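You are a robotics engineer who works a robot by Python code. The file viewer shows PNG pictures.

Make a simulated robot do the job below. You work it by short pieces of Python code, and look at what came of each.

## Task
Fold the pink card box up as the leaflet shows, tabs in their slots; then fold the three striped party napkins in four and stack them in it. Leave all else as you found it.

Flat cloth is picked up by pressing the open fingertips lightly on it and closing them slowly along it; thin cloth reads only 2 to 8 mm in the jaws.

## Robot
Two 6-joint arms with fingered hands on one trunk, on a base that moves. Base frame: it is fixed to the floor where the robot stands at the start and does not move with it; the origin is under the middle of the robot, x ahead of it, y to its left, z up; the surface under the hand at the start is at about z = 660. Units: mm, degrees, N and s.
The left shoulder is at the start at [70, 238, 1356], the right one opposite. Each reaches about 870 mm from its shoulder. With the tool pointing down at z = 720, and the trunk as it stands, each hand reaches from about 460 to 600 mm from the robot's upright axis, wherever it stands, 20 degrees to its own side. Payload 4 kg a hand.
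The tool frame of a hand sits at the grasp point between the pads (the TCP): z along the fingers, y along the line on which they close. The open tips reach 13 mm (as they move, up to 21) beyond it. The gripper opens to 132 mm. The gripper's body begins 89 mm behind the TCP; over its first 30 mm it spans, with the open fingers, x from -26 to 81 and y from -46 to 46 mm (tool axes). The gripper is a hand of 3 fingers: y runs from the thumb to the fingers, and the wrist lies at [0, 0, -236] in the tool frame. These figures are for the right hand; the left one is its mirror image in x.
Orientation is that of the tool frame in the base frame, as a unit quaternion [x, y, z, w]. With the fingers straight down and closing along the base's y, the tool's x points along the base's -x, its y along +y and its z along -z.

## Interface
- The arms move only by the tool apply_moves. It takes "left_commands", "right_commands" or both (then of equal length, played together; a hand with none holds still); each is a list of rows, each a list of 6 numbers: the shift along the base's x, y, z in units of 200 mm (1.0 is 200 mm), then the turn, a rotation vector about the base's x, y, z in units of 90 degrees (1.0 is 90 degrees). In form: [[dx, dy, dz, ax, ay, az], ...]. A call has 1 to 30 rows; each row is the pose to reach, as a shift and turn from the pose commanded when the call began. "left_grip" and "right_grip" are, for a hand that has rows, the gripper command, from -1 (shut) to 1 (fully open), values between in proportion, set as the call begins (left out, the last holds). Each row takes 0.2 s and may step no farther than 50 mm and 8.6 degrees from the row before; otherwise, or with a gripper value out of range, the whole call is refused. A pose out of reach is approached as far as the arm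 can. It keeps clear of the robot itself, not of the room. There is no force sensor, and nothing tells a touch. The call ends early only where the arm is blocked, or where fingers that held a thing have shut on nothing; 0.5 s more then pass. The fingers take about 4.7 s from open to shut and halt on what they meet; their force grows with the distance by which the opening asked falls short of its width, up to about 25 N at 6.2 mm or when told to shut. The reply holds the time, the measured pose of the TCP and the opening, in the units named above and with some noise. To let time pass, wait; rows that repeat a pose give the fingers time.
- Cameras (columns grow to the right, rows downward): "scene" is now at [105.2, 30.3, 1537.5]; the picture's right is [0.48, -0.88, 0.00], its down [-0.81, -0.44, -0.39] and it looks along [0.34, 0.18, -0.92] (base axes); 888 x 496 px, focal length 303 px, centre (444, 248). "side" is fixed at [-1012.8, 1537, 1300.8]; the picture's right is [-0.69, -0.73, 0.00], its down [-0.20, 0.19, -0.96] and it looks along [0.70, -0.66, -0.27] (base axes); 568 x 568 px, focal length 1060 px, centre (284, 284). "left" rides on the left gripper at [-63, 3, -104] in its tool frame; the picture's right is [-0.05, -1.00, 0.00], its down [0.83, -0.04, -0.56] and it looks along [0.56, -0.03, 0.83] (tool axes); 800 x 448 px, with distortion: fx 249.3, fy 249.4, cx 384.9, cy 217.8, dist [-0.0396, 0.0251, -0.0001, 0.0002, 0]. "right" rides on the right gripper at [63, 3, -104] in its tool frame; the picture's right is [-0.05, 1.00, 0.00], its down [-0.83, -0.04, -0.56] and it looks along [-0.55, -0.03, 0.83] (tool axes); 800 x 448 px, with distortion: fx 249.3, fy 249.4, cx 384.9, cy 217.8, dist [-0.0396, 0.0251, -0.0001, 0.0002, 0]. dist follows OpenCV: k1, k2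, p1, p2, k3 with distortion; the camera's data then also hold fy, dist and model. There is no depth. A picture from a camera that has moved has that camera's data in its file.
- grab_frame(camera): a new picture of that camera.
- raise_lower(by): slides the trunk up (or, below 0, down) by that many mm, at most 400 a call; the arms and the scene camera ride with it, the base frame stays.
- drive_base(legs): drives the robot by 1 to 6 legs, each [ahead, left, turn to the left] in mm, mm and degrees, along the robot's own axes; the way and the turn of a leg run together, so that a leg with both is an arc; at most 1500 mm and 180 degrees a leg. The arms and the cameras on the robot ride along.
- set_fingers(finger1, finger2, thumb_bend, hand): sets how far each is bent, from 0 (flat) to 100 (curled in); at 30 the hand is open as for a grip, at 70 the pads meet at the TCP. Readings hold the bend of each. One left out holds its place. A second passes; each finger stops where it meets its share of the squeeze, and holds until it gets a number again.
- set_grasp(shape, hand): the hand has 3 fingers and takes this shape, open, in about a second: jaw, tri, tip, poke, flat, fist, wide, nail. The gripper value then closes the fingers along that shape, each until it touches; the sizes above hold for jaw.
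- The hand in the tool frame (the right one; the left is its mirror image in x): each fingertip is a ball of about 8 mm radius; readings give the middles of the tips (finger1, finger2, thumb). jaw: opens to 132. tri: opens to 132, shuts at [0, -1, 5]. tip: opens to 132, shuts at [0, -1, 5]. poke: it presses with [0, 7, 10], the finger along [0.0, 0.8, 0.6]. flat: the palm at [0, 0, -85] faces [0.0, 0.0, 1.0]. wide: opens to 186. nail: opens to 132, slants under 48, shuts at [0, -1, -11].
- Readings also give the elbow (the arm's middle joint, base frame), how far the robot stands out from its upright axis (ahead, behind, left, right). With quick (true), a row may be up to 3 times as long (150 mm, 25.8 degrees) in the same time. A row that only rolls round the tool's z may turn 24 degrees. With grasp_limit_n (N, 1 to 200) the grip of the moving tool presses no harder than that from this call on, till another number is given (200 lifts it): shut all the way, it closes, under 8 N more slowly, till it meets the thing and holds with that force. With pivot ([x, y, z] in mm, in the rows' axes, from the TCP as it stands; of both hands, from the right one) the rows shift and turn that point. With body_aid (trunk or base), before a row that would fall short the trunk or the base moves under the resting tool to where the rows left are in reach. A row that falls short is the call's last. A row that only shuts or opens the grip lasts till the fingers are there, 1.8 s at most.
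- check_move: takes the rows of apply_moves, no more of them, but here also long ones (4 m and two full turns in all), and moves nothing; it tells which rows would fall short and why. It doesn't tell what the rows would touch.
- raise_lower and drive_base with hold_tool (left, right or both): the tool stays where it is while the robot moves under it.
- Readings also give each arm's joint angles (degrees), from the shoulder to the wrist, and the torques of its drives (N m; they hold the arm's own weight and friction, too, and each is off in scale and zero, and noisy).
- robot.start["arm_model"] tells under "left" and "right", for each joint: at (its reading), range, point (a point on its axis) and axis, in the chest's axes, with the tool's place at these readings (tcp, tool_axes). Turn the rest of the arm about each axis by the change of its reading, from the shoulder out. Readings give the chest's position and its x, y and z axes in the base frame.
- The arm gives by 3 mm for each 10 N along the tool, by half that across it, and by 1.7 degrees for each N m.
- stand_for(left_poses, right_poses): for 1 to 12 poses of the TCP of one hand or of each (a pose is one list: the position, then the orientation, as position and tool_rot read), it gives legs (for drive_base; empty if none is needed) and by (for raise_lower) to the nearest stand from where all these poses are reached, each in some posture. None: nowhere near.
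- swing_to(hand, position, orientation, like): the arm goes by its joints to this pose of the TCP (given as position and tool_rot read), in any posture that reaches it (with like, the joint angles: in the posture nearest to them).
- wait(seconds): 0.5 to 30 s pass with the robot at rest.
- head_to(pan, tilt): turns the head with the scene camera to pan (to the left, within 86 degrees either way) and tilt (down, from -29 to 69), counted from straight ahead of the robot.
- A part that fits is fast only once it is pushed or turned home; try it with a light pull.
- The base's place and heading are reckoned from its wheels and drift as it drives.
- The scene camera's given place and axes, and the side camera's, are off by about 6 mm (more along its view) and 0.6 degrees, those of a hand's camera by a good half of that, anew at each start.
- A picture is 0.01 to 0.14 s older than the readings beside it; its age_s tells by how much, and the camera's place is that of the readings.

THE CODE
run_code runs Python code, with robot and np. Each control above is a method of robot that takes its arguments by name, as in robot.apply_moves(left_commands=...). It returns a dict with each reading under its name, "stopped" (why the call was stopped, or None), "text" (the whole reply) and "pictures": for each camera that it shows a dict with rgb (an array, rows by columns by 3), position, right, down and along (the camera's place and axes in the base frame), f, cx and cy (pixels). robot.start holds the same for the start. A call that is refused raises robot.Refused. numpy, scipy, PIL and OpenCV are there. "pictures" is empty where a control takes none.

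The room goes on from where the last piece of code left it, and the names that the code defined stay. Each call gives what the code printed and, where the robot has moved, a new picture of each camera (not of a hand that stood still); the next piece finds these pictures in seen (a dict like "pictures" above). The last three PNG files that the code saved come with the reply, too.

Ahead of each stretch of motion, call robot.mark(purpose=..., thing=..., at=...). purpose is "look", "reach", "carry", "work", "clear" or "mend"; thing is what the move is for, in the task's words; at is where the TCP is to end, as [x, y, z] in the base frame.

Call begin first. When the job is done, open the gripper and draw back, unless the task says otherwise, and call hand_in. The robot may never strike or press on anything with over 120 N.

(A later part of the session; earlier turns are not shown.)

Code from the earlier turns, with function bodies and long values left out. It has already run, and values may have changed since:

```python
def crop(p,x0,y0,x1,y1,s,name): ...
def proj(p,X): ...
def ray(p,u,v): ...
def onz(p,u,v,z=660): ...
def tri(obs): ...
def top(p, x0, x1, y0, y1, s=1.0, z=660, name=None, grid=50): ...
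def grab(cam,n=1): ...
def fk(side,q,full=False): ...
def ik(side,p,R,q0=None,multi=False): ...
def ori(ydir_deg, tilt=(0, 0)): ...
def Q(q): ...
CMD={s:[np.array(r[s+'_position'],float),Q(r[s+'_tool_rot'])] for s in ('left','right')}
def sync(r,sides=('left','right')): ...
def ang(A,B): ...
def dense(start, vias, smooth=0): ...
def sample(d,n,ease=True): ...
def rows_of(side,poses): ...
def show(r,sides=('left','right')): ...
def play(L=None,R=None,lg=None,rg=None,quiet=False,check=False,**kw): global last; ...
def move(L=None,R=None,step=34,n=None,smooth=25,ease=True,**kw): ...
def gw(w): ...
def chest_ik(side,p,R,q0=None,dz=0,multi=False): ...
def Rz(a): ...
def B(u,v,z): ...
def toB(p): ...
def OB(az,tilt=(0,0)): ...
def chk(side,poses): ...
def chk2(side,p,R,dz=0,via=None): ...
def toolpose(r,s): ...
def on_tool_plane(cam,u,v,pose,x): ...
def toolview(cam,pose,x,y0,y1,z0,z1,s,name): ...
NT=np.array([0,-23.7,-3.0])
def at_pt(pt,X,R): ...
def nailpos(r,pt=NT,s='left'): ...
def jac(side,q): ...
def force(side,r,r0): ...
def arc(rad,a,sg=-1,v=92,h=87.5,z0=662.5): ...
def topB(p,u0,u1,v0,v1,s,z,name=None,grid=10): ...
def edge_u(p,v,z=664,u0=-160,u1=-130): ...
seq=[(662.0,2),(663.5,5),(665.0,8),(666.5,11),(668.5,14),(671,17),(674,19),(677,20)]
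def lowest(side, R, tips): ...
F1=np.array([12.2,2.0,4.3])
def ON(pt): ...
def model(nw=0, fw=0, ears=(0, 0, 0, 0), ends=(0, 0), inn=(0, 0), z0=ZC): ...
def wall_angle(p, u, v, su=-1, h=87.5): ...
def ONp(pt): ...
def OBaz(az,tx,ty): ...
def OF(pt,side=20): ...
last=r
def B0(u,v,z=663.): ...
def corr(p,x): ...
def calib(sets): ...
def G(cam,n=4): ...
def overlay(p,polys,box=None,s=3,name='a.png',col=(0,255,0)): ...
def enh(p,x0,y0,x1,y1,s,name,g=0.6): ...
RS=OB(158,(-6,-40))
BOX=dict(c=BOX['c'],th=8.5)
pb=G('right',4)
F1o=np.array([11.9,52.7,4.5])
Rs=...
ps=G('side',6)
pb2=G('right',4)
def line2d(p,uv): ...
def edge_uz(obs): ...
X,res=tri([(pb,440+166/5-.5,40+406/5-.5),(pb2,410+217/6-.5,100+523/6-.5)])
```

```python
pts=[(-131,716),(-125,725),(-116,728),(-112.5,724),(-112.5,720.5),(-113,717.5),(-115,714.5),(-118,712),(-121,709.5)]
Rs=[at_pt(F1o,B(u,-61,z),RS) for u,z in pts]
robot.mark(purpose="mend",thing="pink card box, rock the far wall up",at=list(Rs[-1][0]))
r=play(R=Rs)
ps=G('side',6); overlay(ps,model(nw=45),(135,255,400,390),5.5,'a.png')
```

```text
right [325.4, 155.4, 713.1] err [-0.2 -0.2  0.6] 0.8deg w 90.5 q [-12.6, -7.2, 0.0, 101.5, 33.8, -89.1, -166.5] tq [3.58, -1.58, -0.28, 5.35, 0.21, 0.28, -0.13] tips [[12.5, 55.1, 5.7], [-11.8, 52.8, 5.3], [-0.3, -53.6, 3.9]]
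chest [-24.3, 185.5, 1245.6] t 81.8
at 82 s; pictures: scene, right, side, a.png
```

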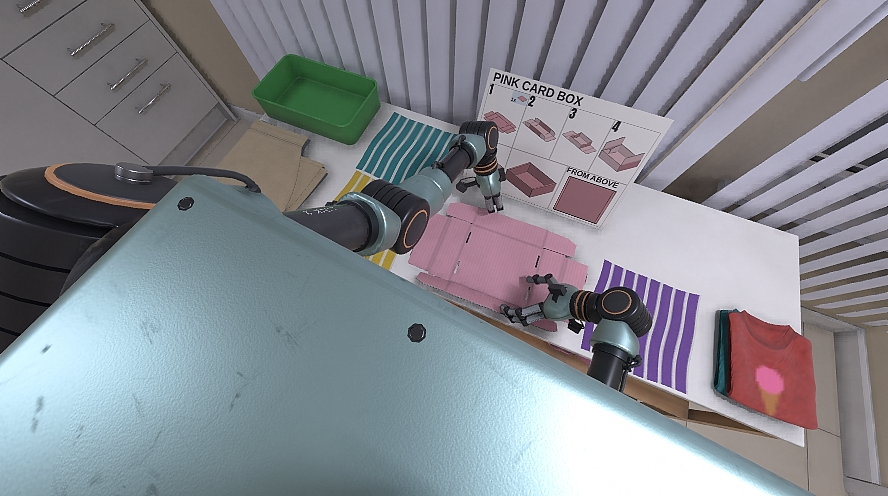

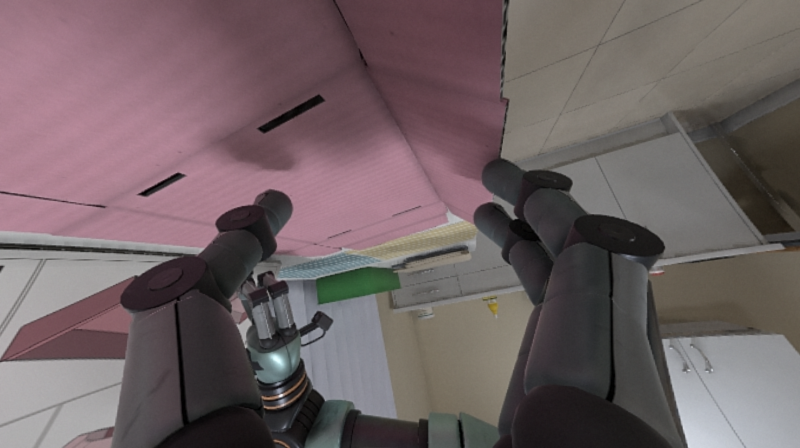

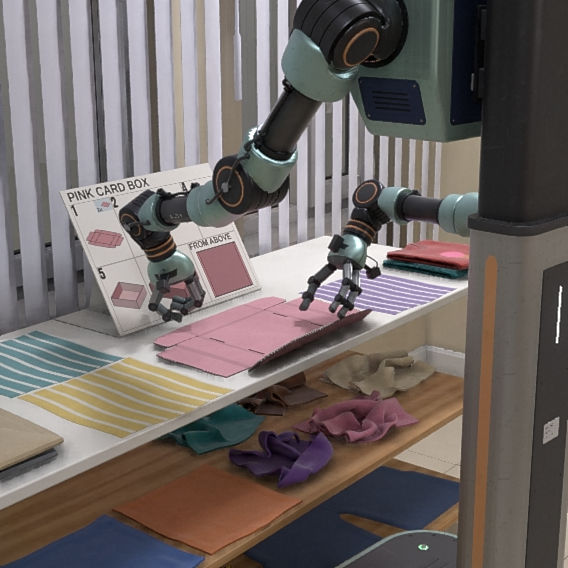

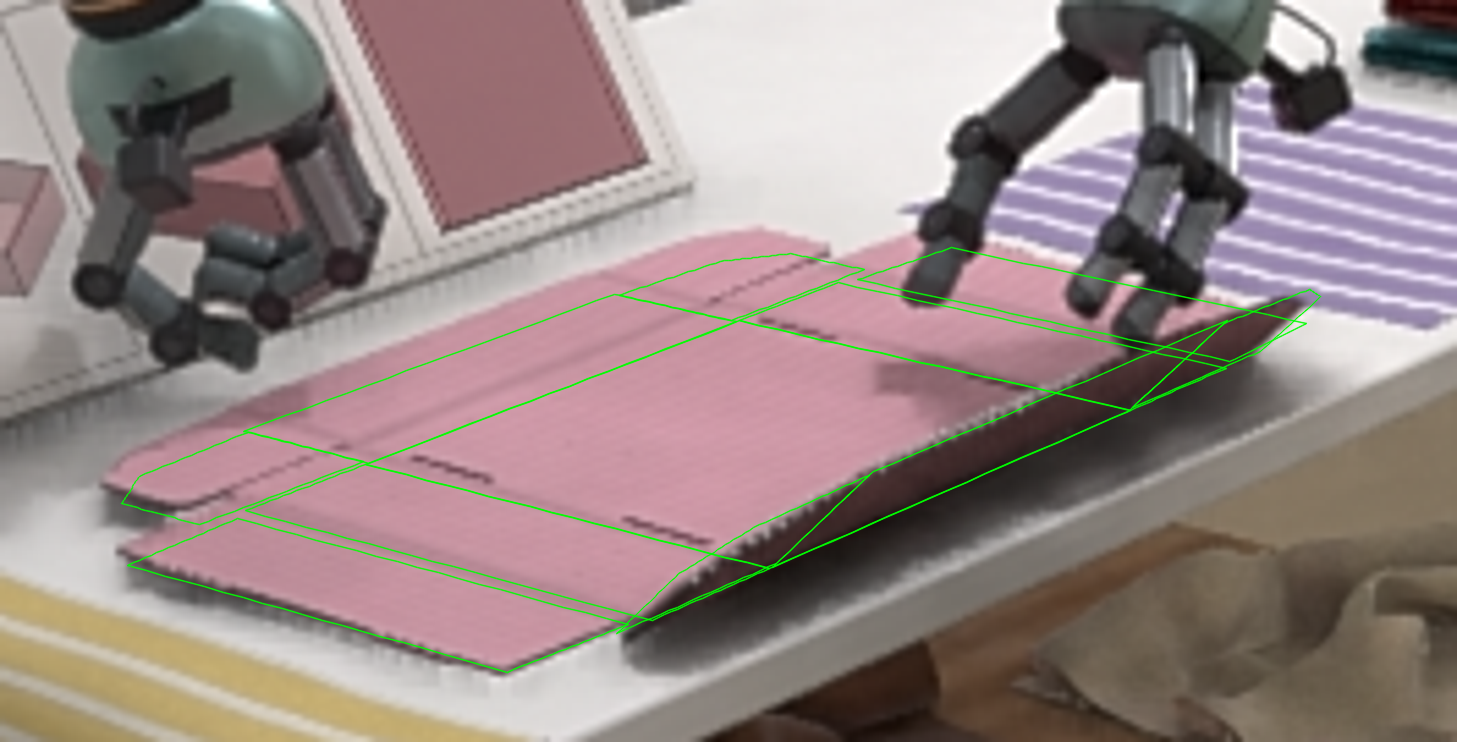

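```python
Rs=[at_pt(F1o,B(u,-61,z),RS) for u,z in [(-122.8,707.6),(-124.5,705.8),(-126,704)]]
robot.mark(purpose="mend",thing="pink card box, rock the far wall up",at=list(Rs[-1][0]))
r=play(R=Rs)
ps=G('side',6); pa=G('left',4); pc=G('scene',6); pb=G('right',4)
crop(ps,135,255,400,390,5.5,'a.png'); crop(pa,0,0,800,448,1.7,'b.png'); crop(pc,400,180,610,350,6,'c.png')
```

```text
right [320.2, 154.7, 707.2] err [-0.5 -0.2  0.2] 0.8deg w 88.8 q [-13.5, -7.1, 0.0, 101.2, 33.9, -88.1, -167.3] tq [2.92, -2.57, 0.02, 5.55, 0.28, 0.28, -0.1] tips [[11.9, 51.2, 5.8], [-11.8, 52.8, 5.3], [-0.3, -53.6, 3.9]]
chest [-24.0, 185.5, 1245.6] t 83.0
at 83 s; pictures: scene, right, side, a.png, b.png, c.png
```

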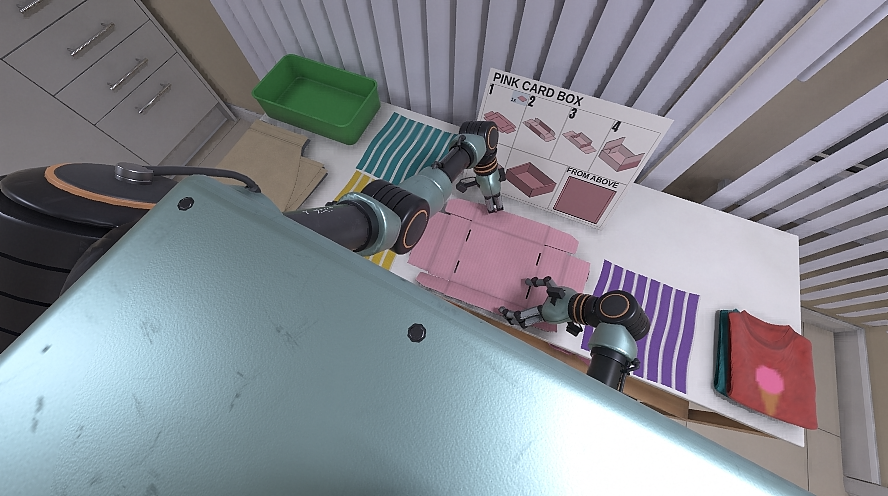

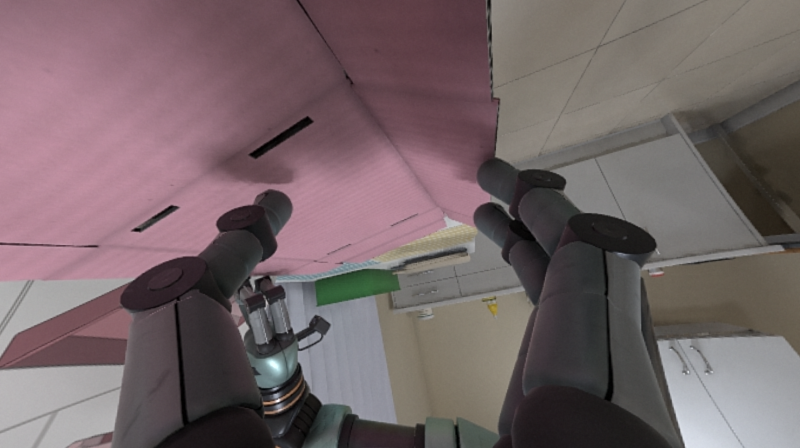

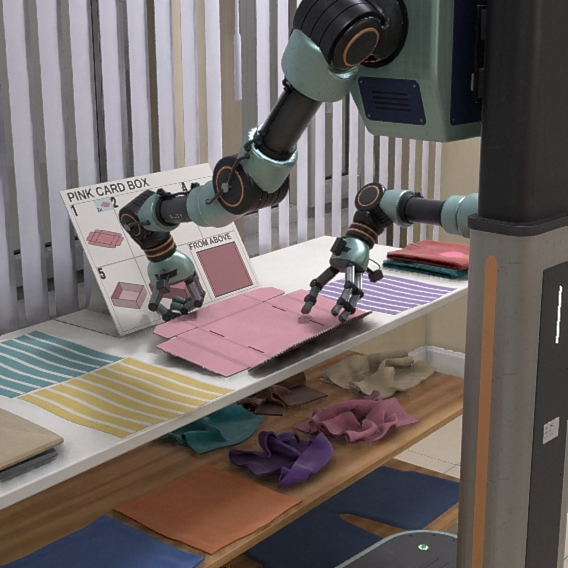

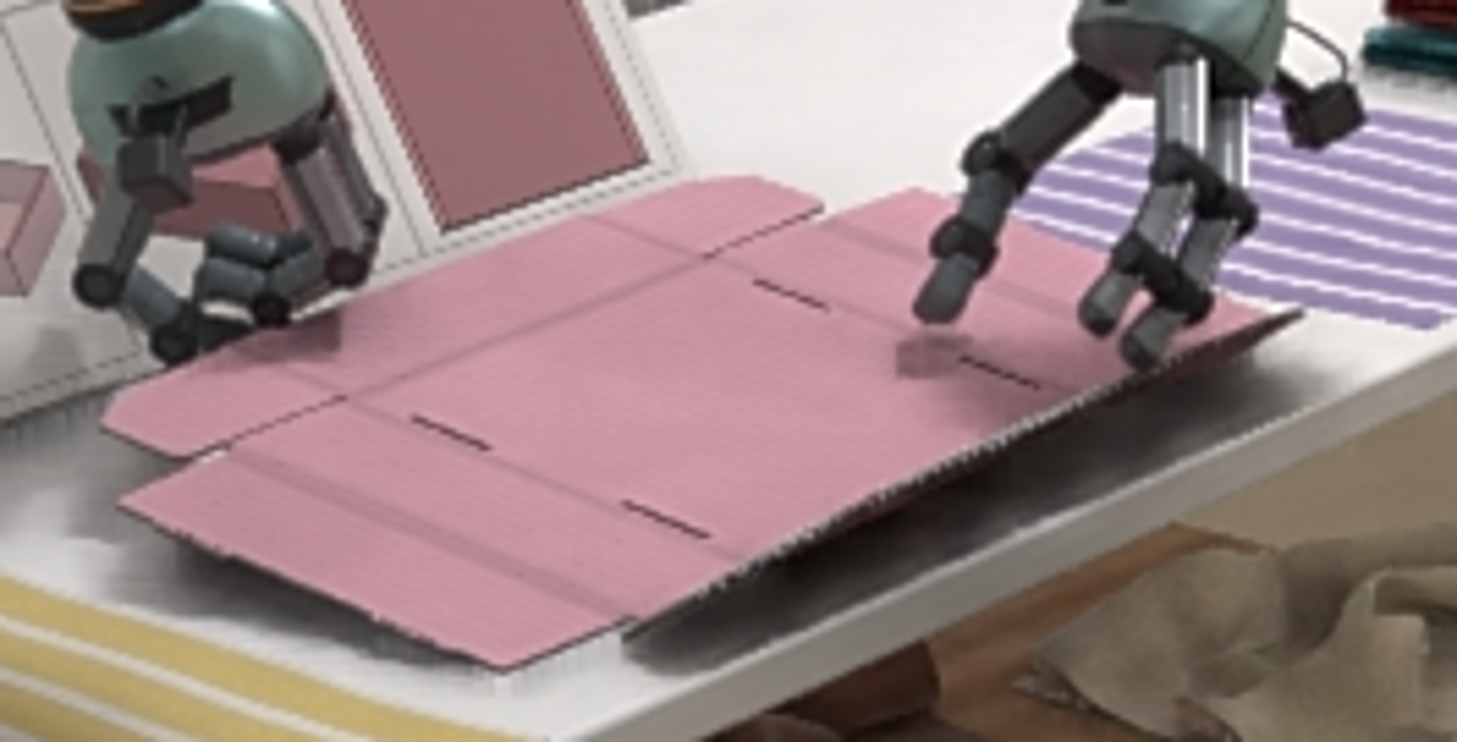

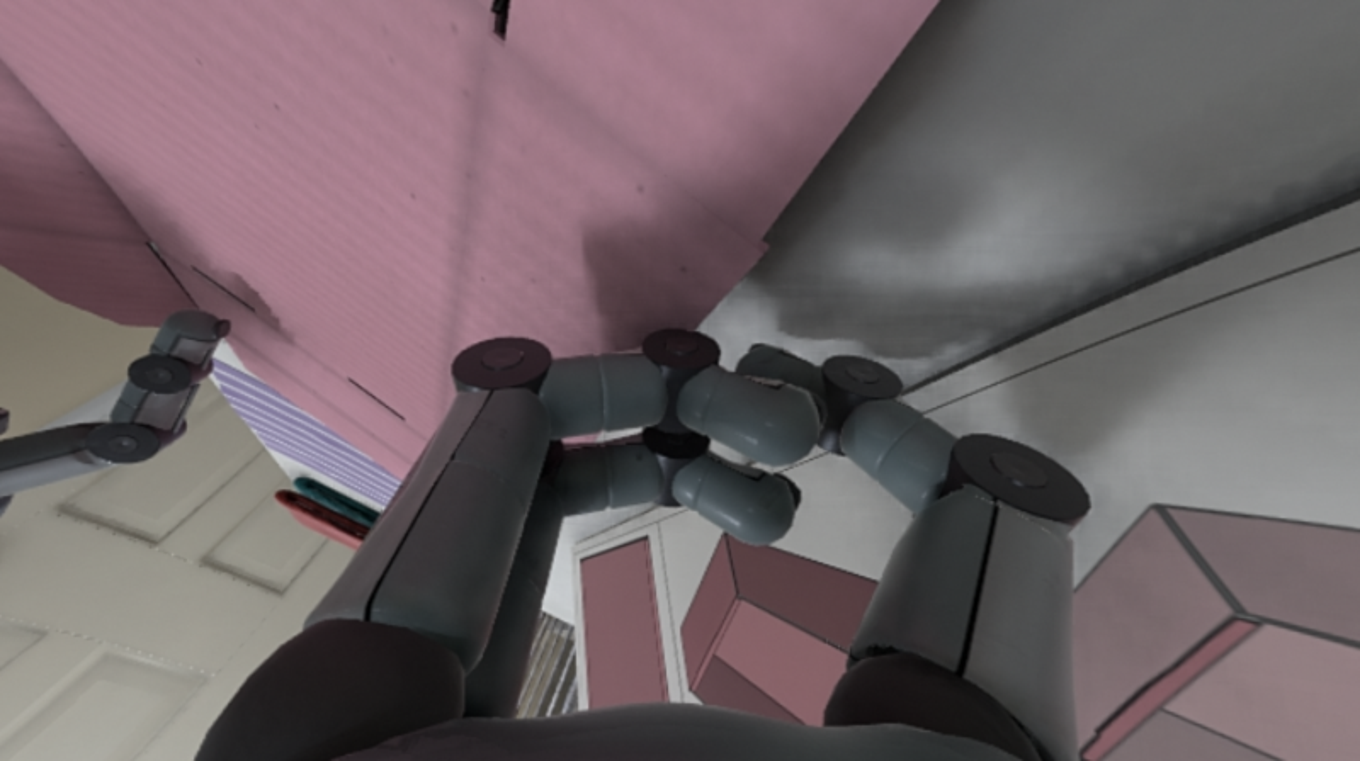

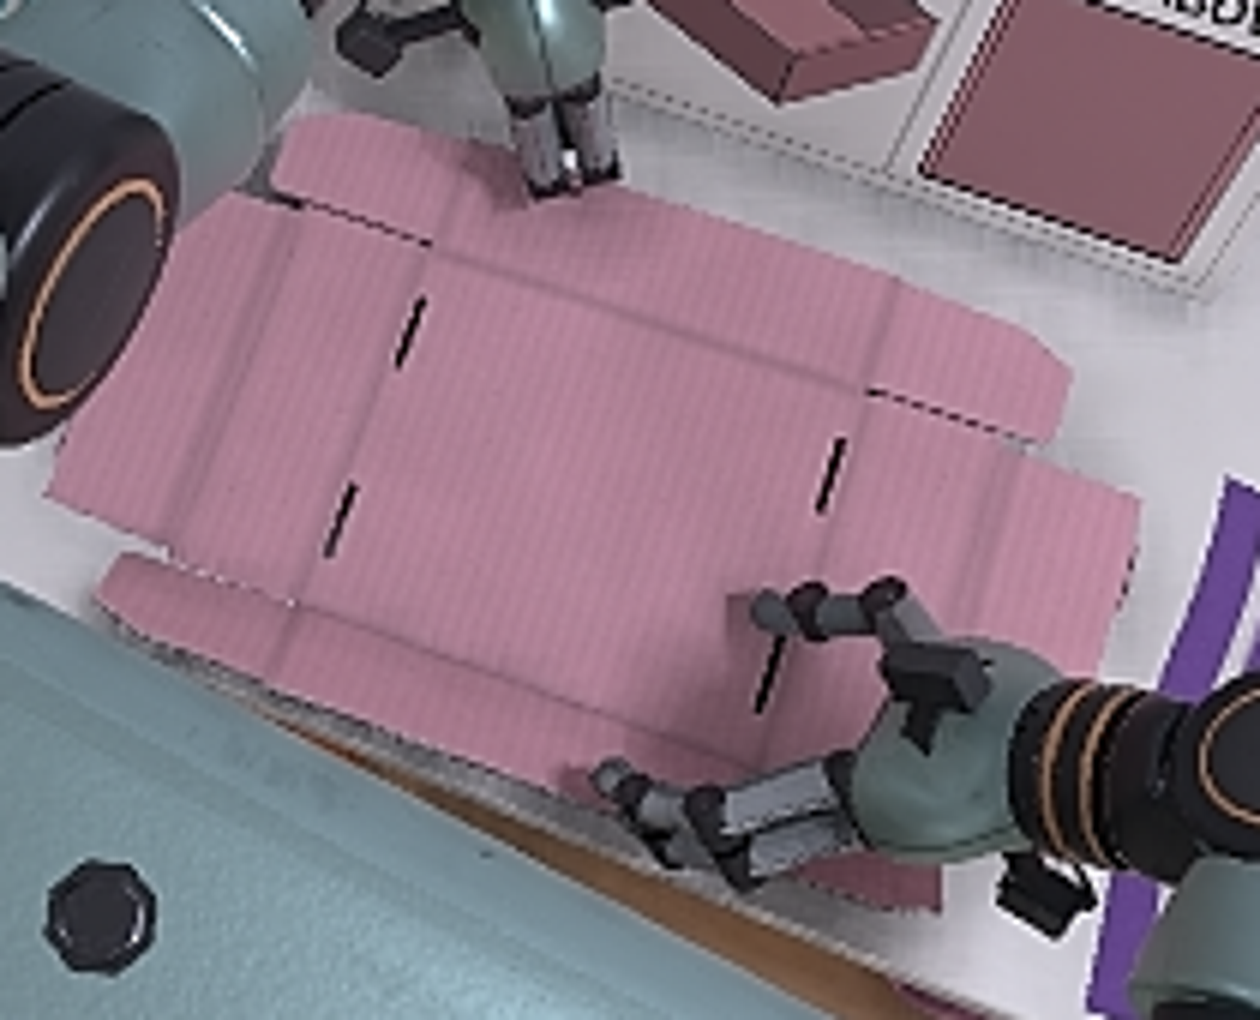

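```python
def cp(x,y,x0,y0,s): return (x0+x/s-.5,y0+y/s-.5)
X1,res=tri([(pa,*cp(503,38,0,0,1.7)),(pc,*cp(430,243,400,180,6)),(ps,*cp(345,398,135,255,5.5))]); print('far-left',toB(X1).round(1),res)
X2,res=tri([(pc,*cp(868,392,400,180,6)),(ps,*cp(707,257,135,255,5.5)),(pb,97,245)]); print('far-right',toB(X2).round(1),res)
X3,res=tri([(pc,*cp(1047,441,400,180,6)),(ps,*cp(822,208,135,255,5.5))]); print('ear',toB(X3).round(1),res)
for z in (685,690,695): print(z,toB(onz(pa,*cp(765,245,0,0,1.7),z)).round(1),toB(onz(pa,*cp(700,325,0,0,1.7),z)).round(1))
print(nailpos(last))
```

```text
far-left [ 90.6 108.2 687.7] [array([ 1.2, -9.2]), array([0.6, 0.1]), array([ 0. , -0.4])]
far-right [ 99.  -99.1 684.8] [array([ 1.1, -0.3]), array([0.2, 0.4]), array([ 7.1, -0.8])]
ear [ 104.5 -175.4  685.5] [array([-0. , -0.1]), array([0.2, 0.1])]
685 [145.6 102.  685. ] [147.3  75.9 685. ]
690 [144.3 104.7 690. ] [146.   80.4 690. ]
695 [143.1 107.5 695. ] [144.6  85.  695. ]
[165.9  63.  675.7]
at 83 s; pictures: none, as the robot has not moved
```

```python
tg=at_pt(NT,B(128,63,672.5),OF(13))
robot.mark(purpose="reach",thing="pink card box, under the far long wall",at=list(tg[0]))
r=move(L=[at_pt(NT,B(155,63,673),OF(13)),tg],n=5,smooth=5)
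RB=OB(151,(0,-44))
Rs=[at_pt(F1o,B(u,-61,z),RS) for u,z in [(-123,707),(-119,711),(-115,716),(-112,722),(-108,732)]]
robot.mark(purpose="reach",thing="pink card box, hold the base",at=list(at_pt(F1,B(-14,-48,690),RB)[0]))
r=play(R=Rs,quiet=True)
p1=CMD['right']
r=move(R=[(p1[0]+Rz(8.5)@[35,5,0],OB(155,(-3,-42))),at_pt(F1,B(-14,-48,712),RB),at_pt(F1,B(-14,-48,697),RB)],n=14,smooth=12,rg=-1)
ps=G('side',6); pc=G('scene',6); pb=G('right',4)
crop(ps,135,255,400,390,5.5,'a.png'); crop(pc,400,180,610,350,6,'c.png')
```

```text
left [480.0, 304.2, 676.8] err [-0.6 -0.3 -0.5] 0.2deg w 20.0 q [24.9, -5.7, 0.0, 56.5, 18.3, -87.9, -145.4] tq [15.69, -1.52, 0.42, 3.71, 0.34, -0.09, -0.06] tips [[-11.6, -20.8, -42.9], [12.4, -22.0, -43.9], [0.0, -28.7, -13.0]]
chest [-24.1, 185.5, 1245.6] t 84.5
right [382.9, 192.4, 706.6] err [ 0.4 -0.1 -0.2] 0.4deg w 5.1 q [2.2, -8.9, 0.0, 83.3, 35.2, -90.1, -157.5] tq [6.35, -2.89, -0.11, 6.26, 0.55, -0.11, 0.02] tips [[11.6, 9.1, 5.7], [-12.0, 8.0, 4.8], [0.6, -13.9, 3.8]]
chest [-23.5, 185.6, 1245.6] t 89.1
at 89 s; pictures: scene, right, left, side, a.png, c.png
```

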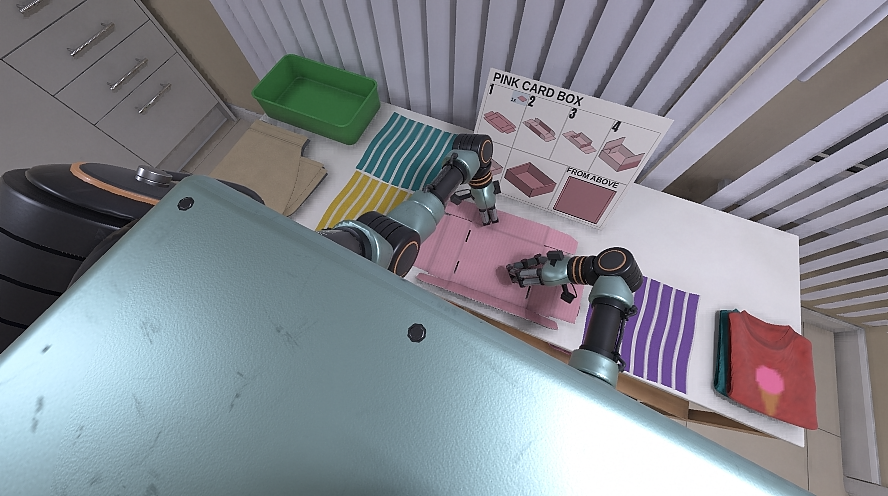

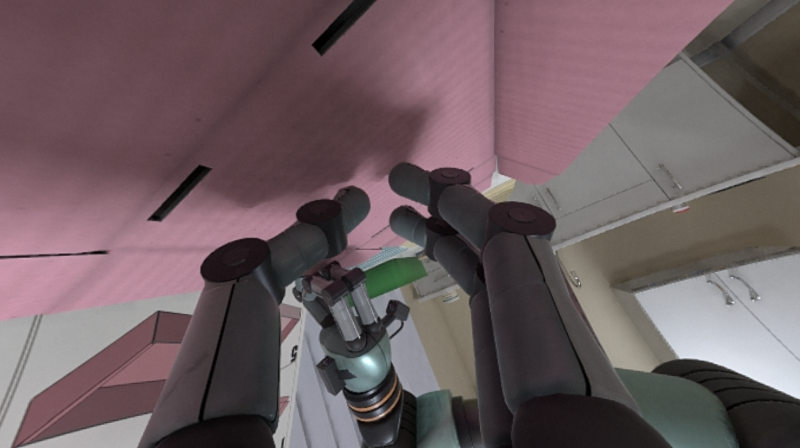

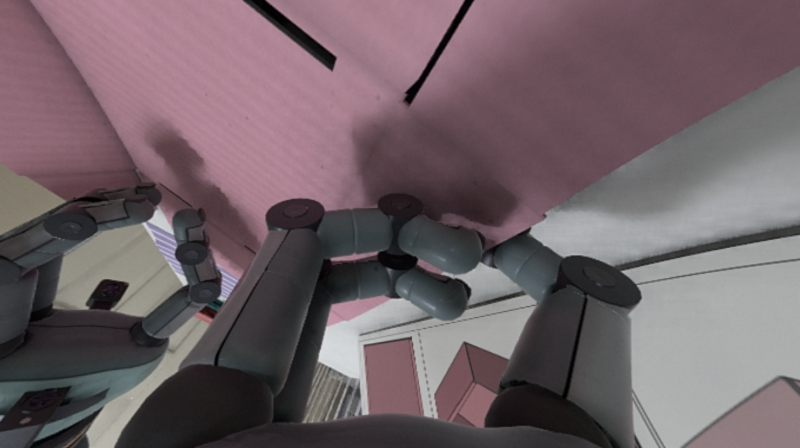

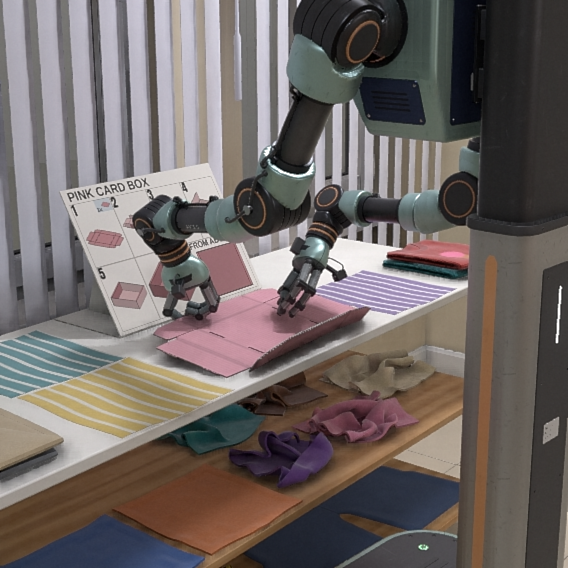

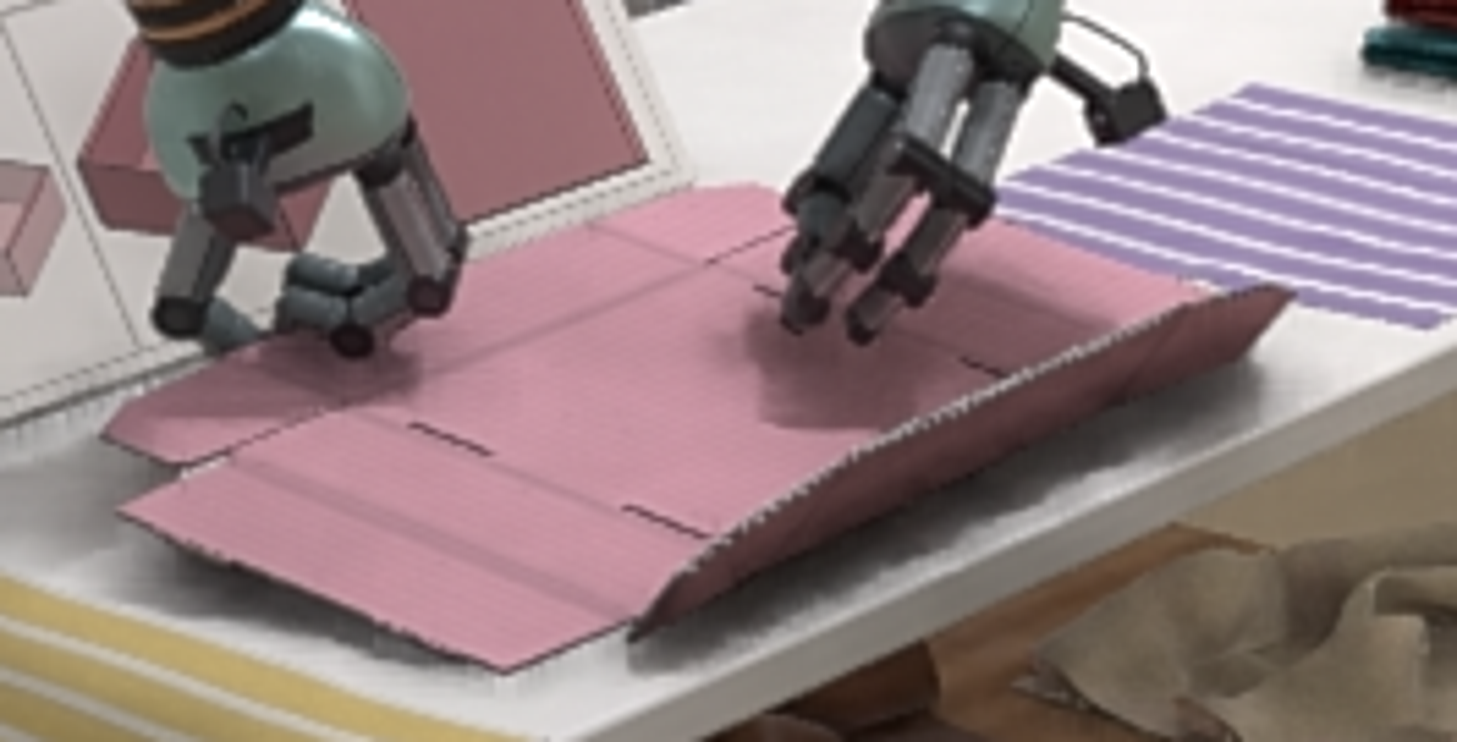

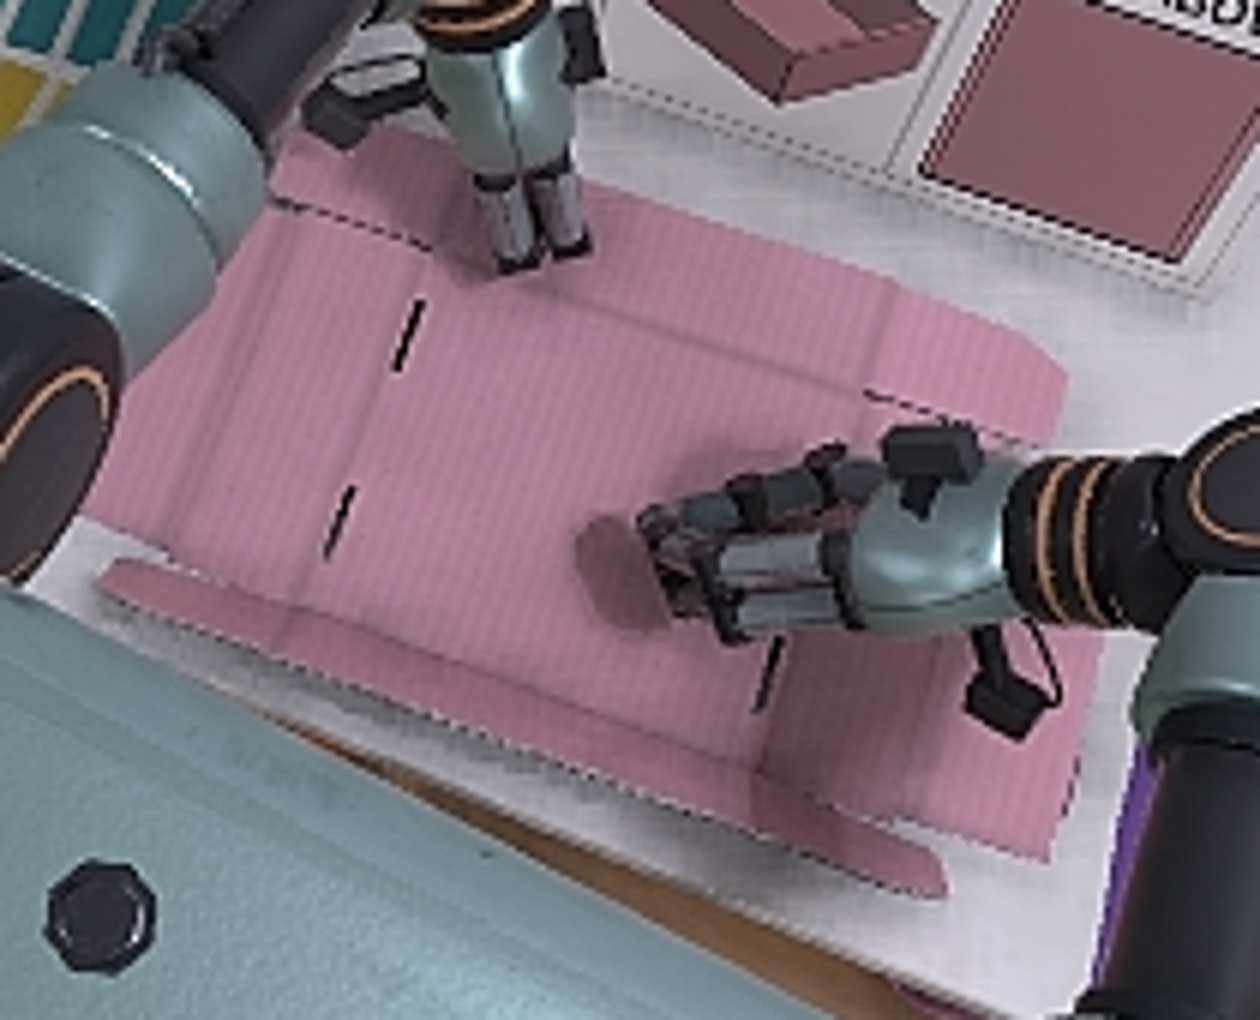

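```python
import inspect
print(seq)
ps=G('scene'); pd=G('side')
crop(ps,400,180,610,350,6,'a.png'); crop(pd,135,255,400,390,5,'b.png')
pl=grab('left'); pr=grab('right')
from PIL import Image
Image.fromarray(np.vstack([pl['rgb'],pr['rgb']]).astype(np.uint8)).save('c.png')
```

```text
[(662.0, 2), (663.5, 5), (665.0, 8), (666.5, 11), (668.5, 14), (671, 17), (674, 19), (677, 20)]
at 89 s; pictures: a.png, b.png, c.png
```

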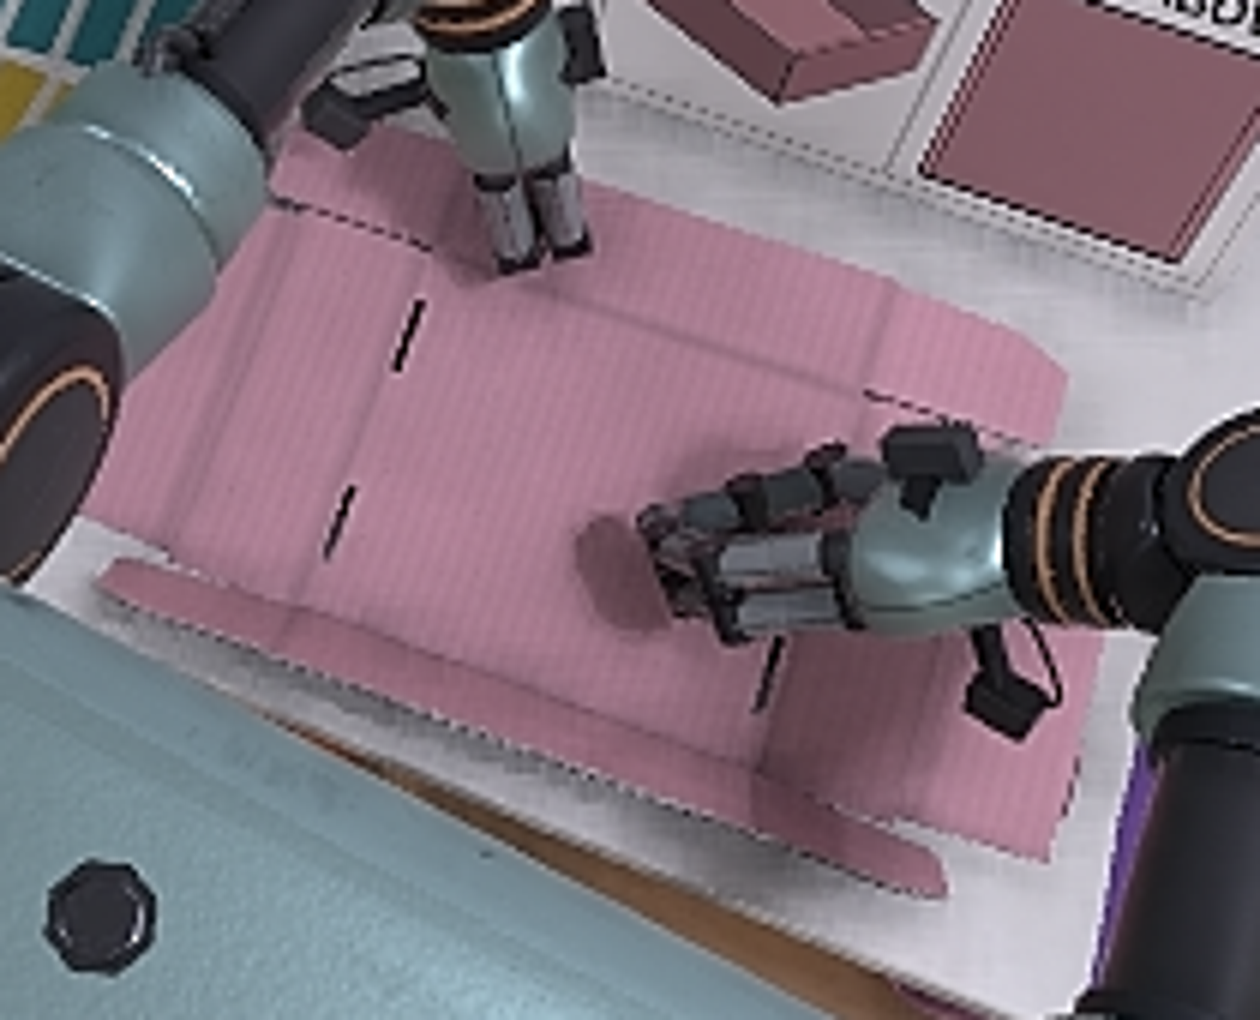

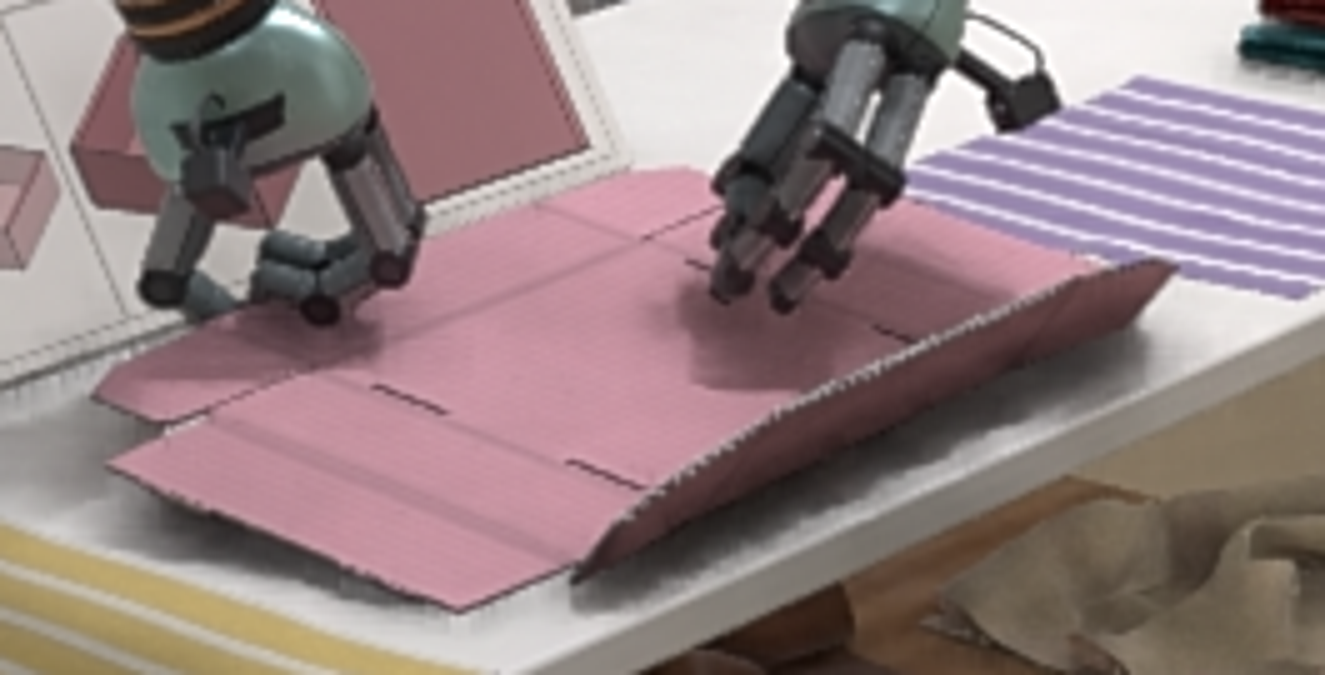

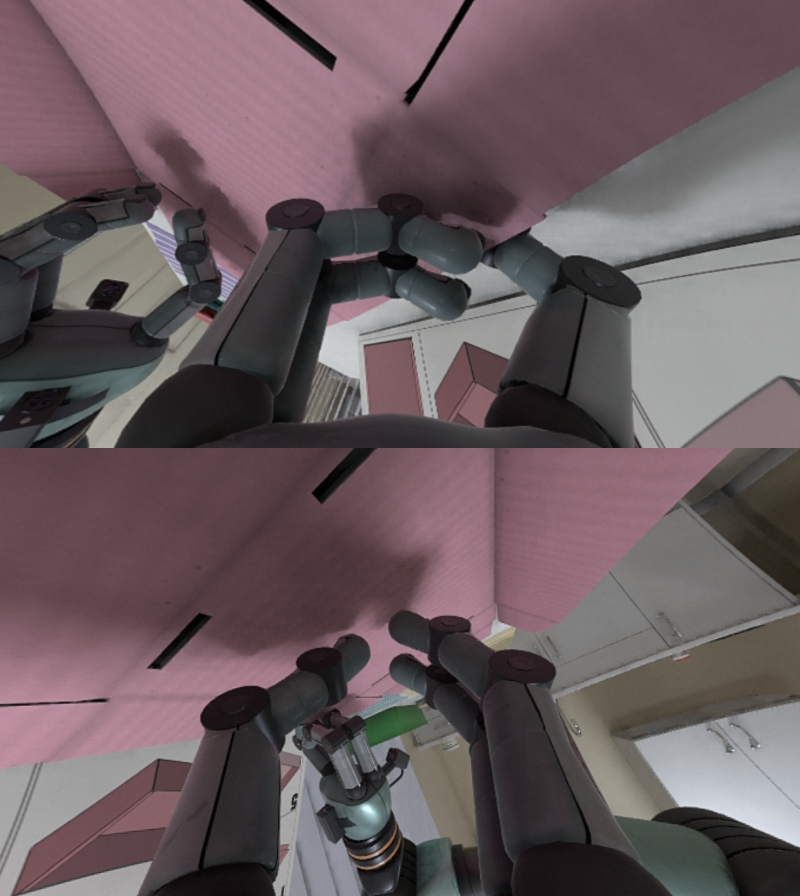

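```python
RB=OB(151,(0,-44))
tR=at_pt(F1,B(-14,-48,659.0),RB); tL=at_pt(NT,B(128,63,669),OF(15))
r0=last
robot.mark(purpose='work',thing='pink card box: hold the base down',at=tR[0].round().tolist())
r=move(L=[tL],R=[tR],n=5)
print(force('right',r,r0),force('left',r,r0))
ps=G('scene'); pd=G('side')
old=dict(BOX); c0=B(6,1,0)[:2]; BOX['c']=c0; BOX['th']=10.8
M=model(60,20)
overlay(ps,M,(400,180,610,350),6,'a.png'); overlay(pd,M,(135,255,400,390),5,'b.png')
print(BOX)
```

```text
left [478.2, 304.7, 673.2] err [-2.5  0.1 -1.4] 0.5deg w 22.4 q [27.8, -5.1, 0.0, 50.7, 19.7, -87.6, -146.2] tq [19.65, -1.88, 0.48, 4.97, 0.57, -0.21, -0.1] tips [[-11.6, -20.8, -42.9], [12.4, -22.0, -43.9], [0.0, -32.4, -9.4]]
right [385.9, 192.9, 681.7] err [ 3.4  0.4 12.9] 1.0deg w 0.0 q [4.2, -7.9, 0.0, 75.9, 37.0, -85.7, -160.7] tq [-1.32, 2.6, -0.02, -3.09, -4.17, 1.18, -0.23] tips [[12.0, 5.5, 4.2], [-12.4, 3.2, 4.8], [0.7, -5.5, 3.2]]
chest [-26.4, 185.4, 1246.0] t 90.6
[-5.2 -3.6 33.3] [-1.5 -0.8 -6.4]
{'c': array([388.03343363, 238.83054236]), 'th': 10.8}
at 91 s; pictures: scene, right, left, side, a.png, b.png
```

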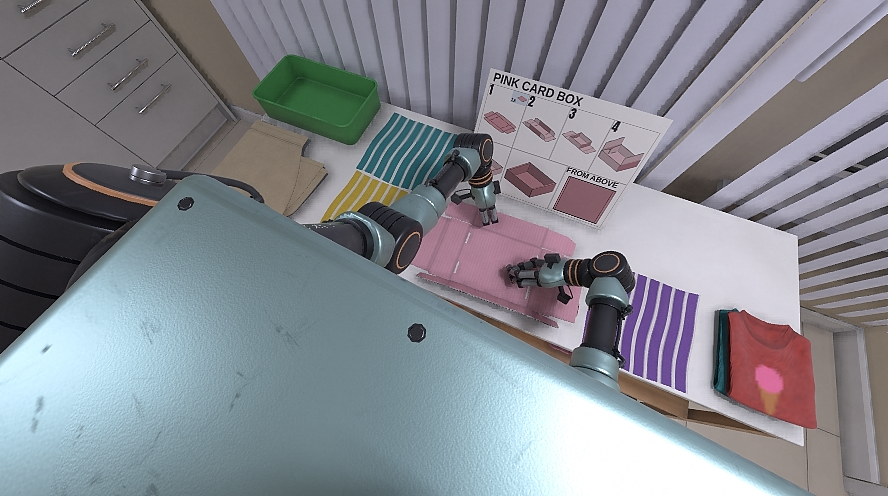

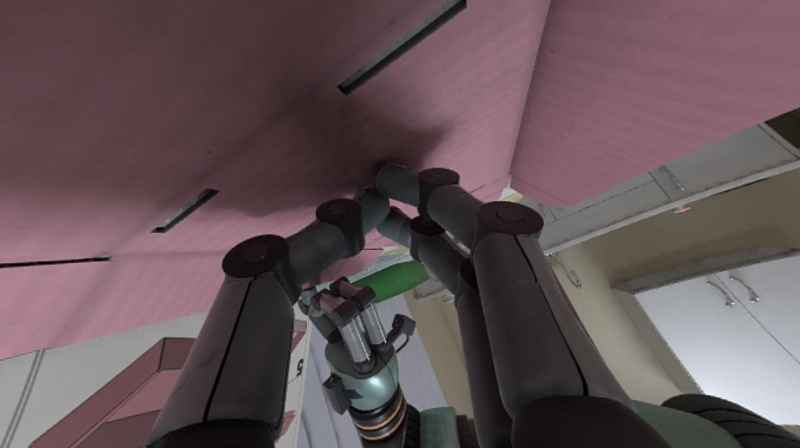

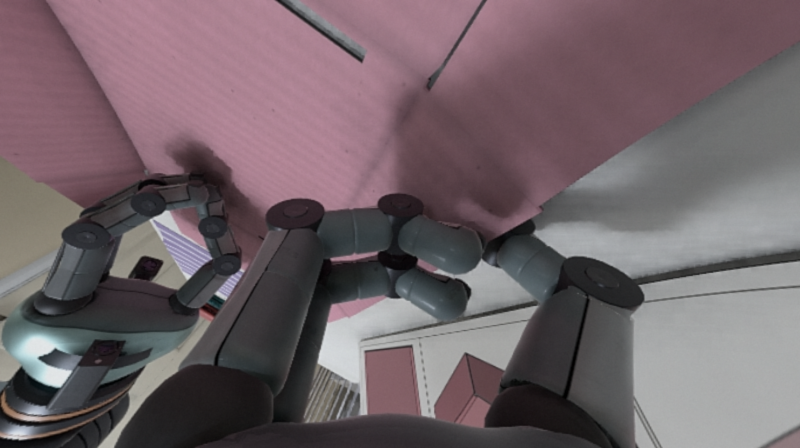

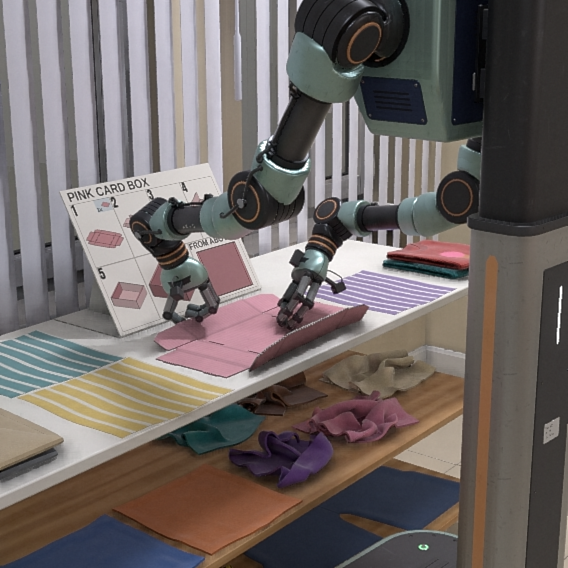

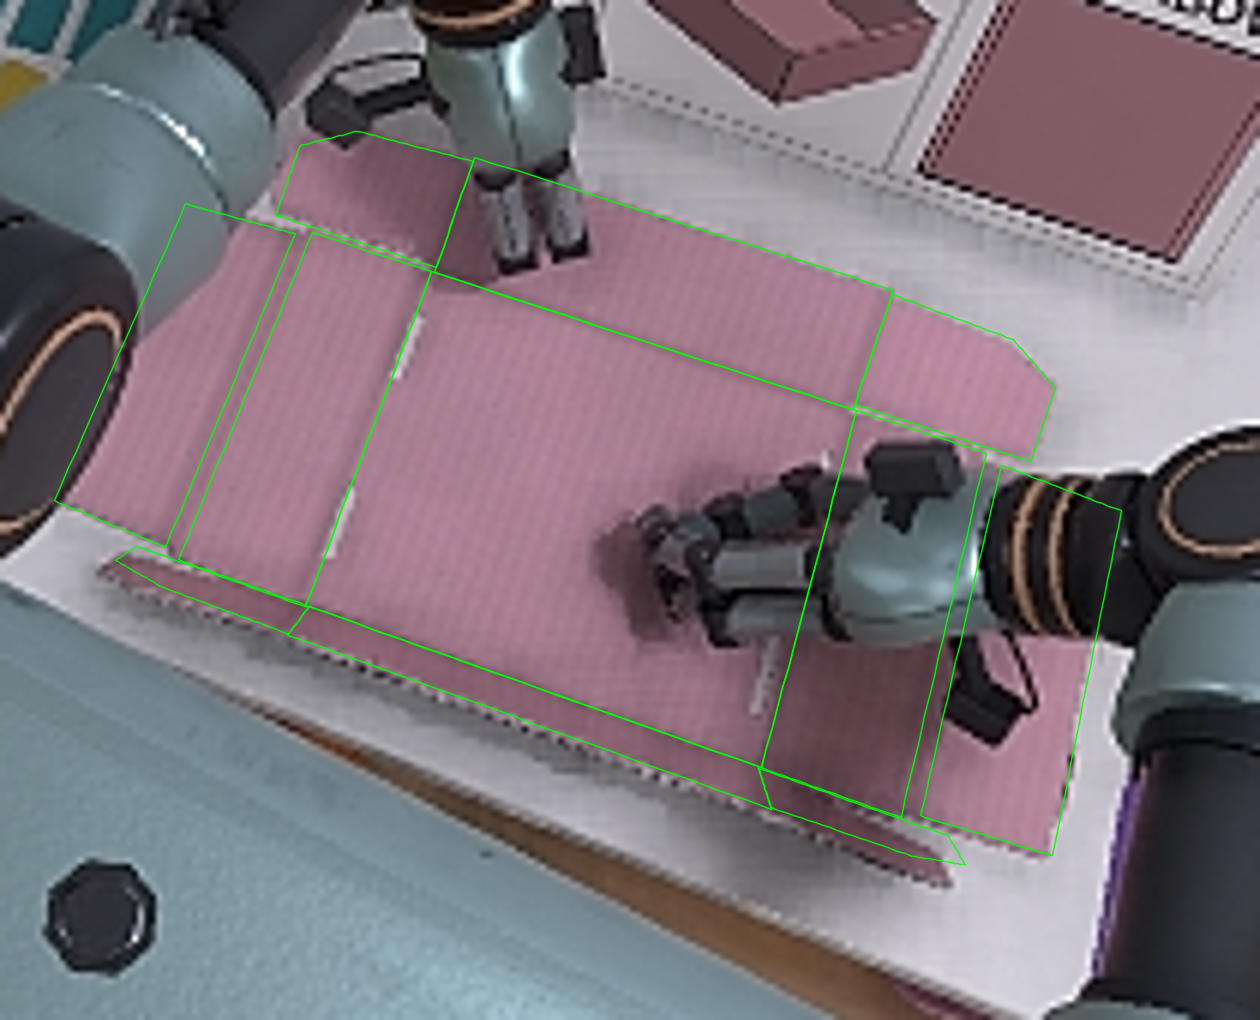

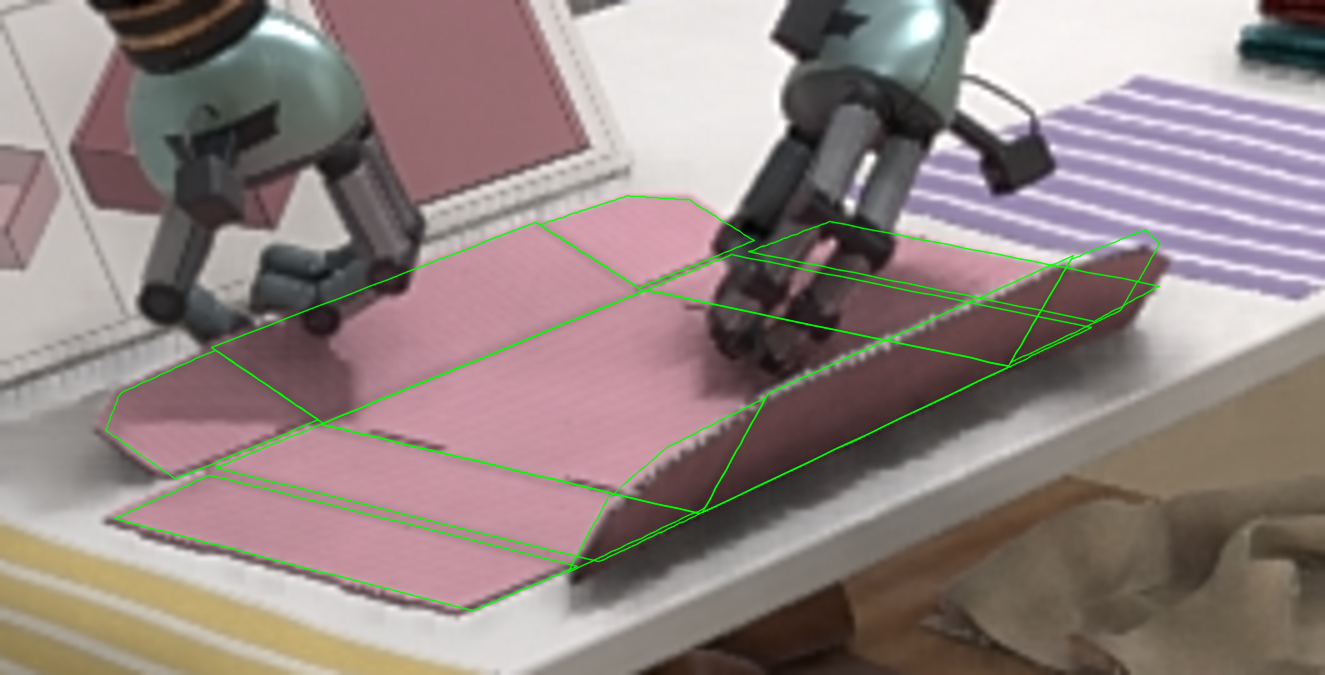

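```python
print(nailpos(last))
path=[at_pt(NT,arc(rad,a,1,v=v),OF(pt,sd)) for rad,a,v,pt,sd in [(41,22,57,16,20),(44,40,57,16,20),(46,60,57,14,21),(46,80,57,12,23),(46,100,57,9,25),(46,120,57,7,27),(46,138,57,5,28)]]
move(L=path,n=14,smooth=6,check=True)
```

```text
[122.   57.4 667.5]
every row is in reach
left fingertips at the last pose, as now bent (base frame): [[417.0, 331.0, 724.0], [433.0, 315.0, 734.0], [436.0, 313.0, 697.0]]
at 91 s; pictures: scene, side
```

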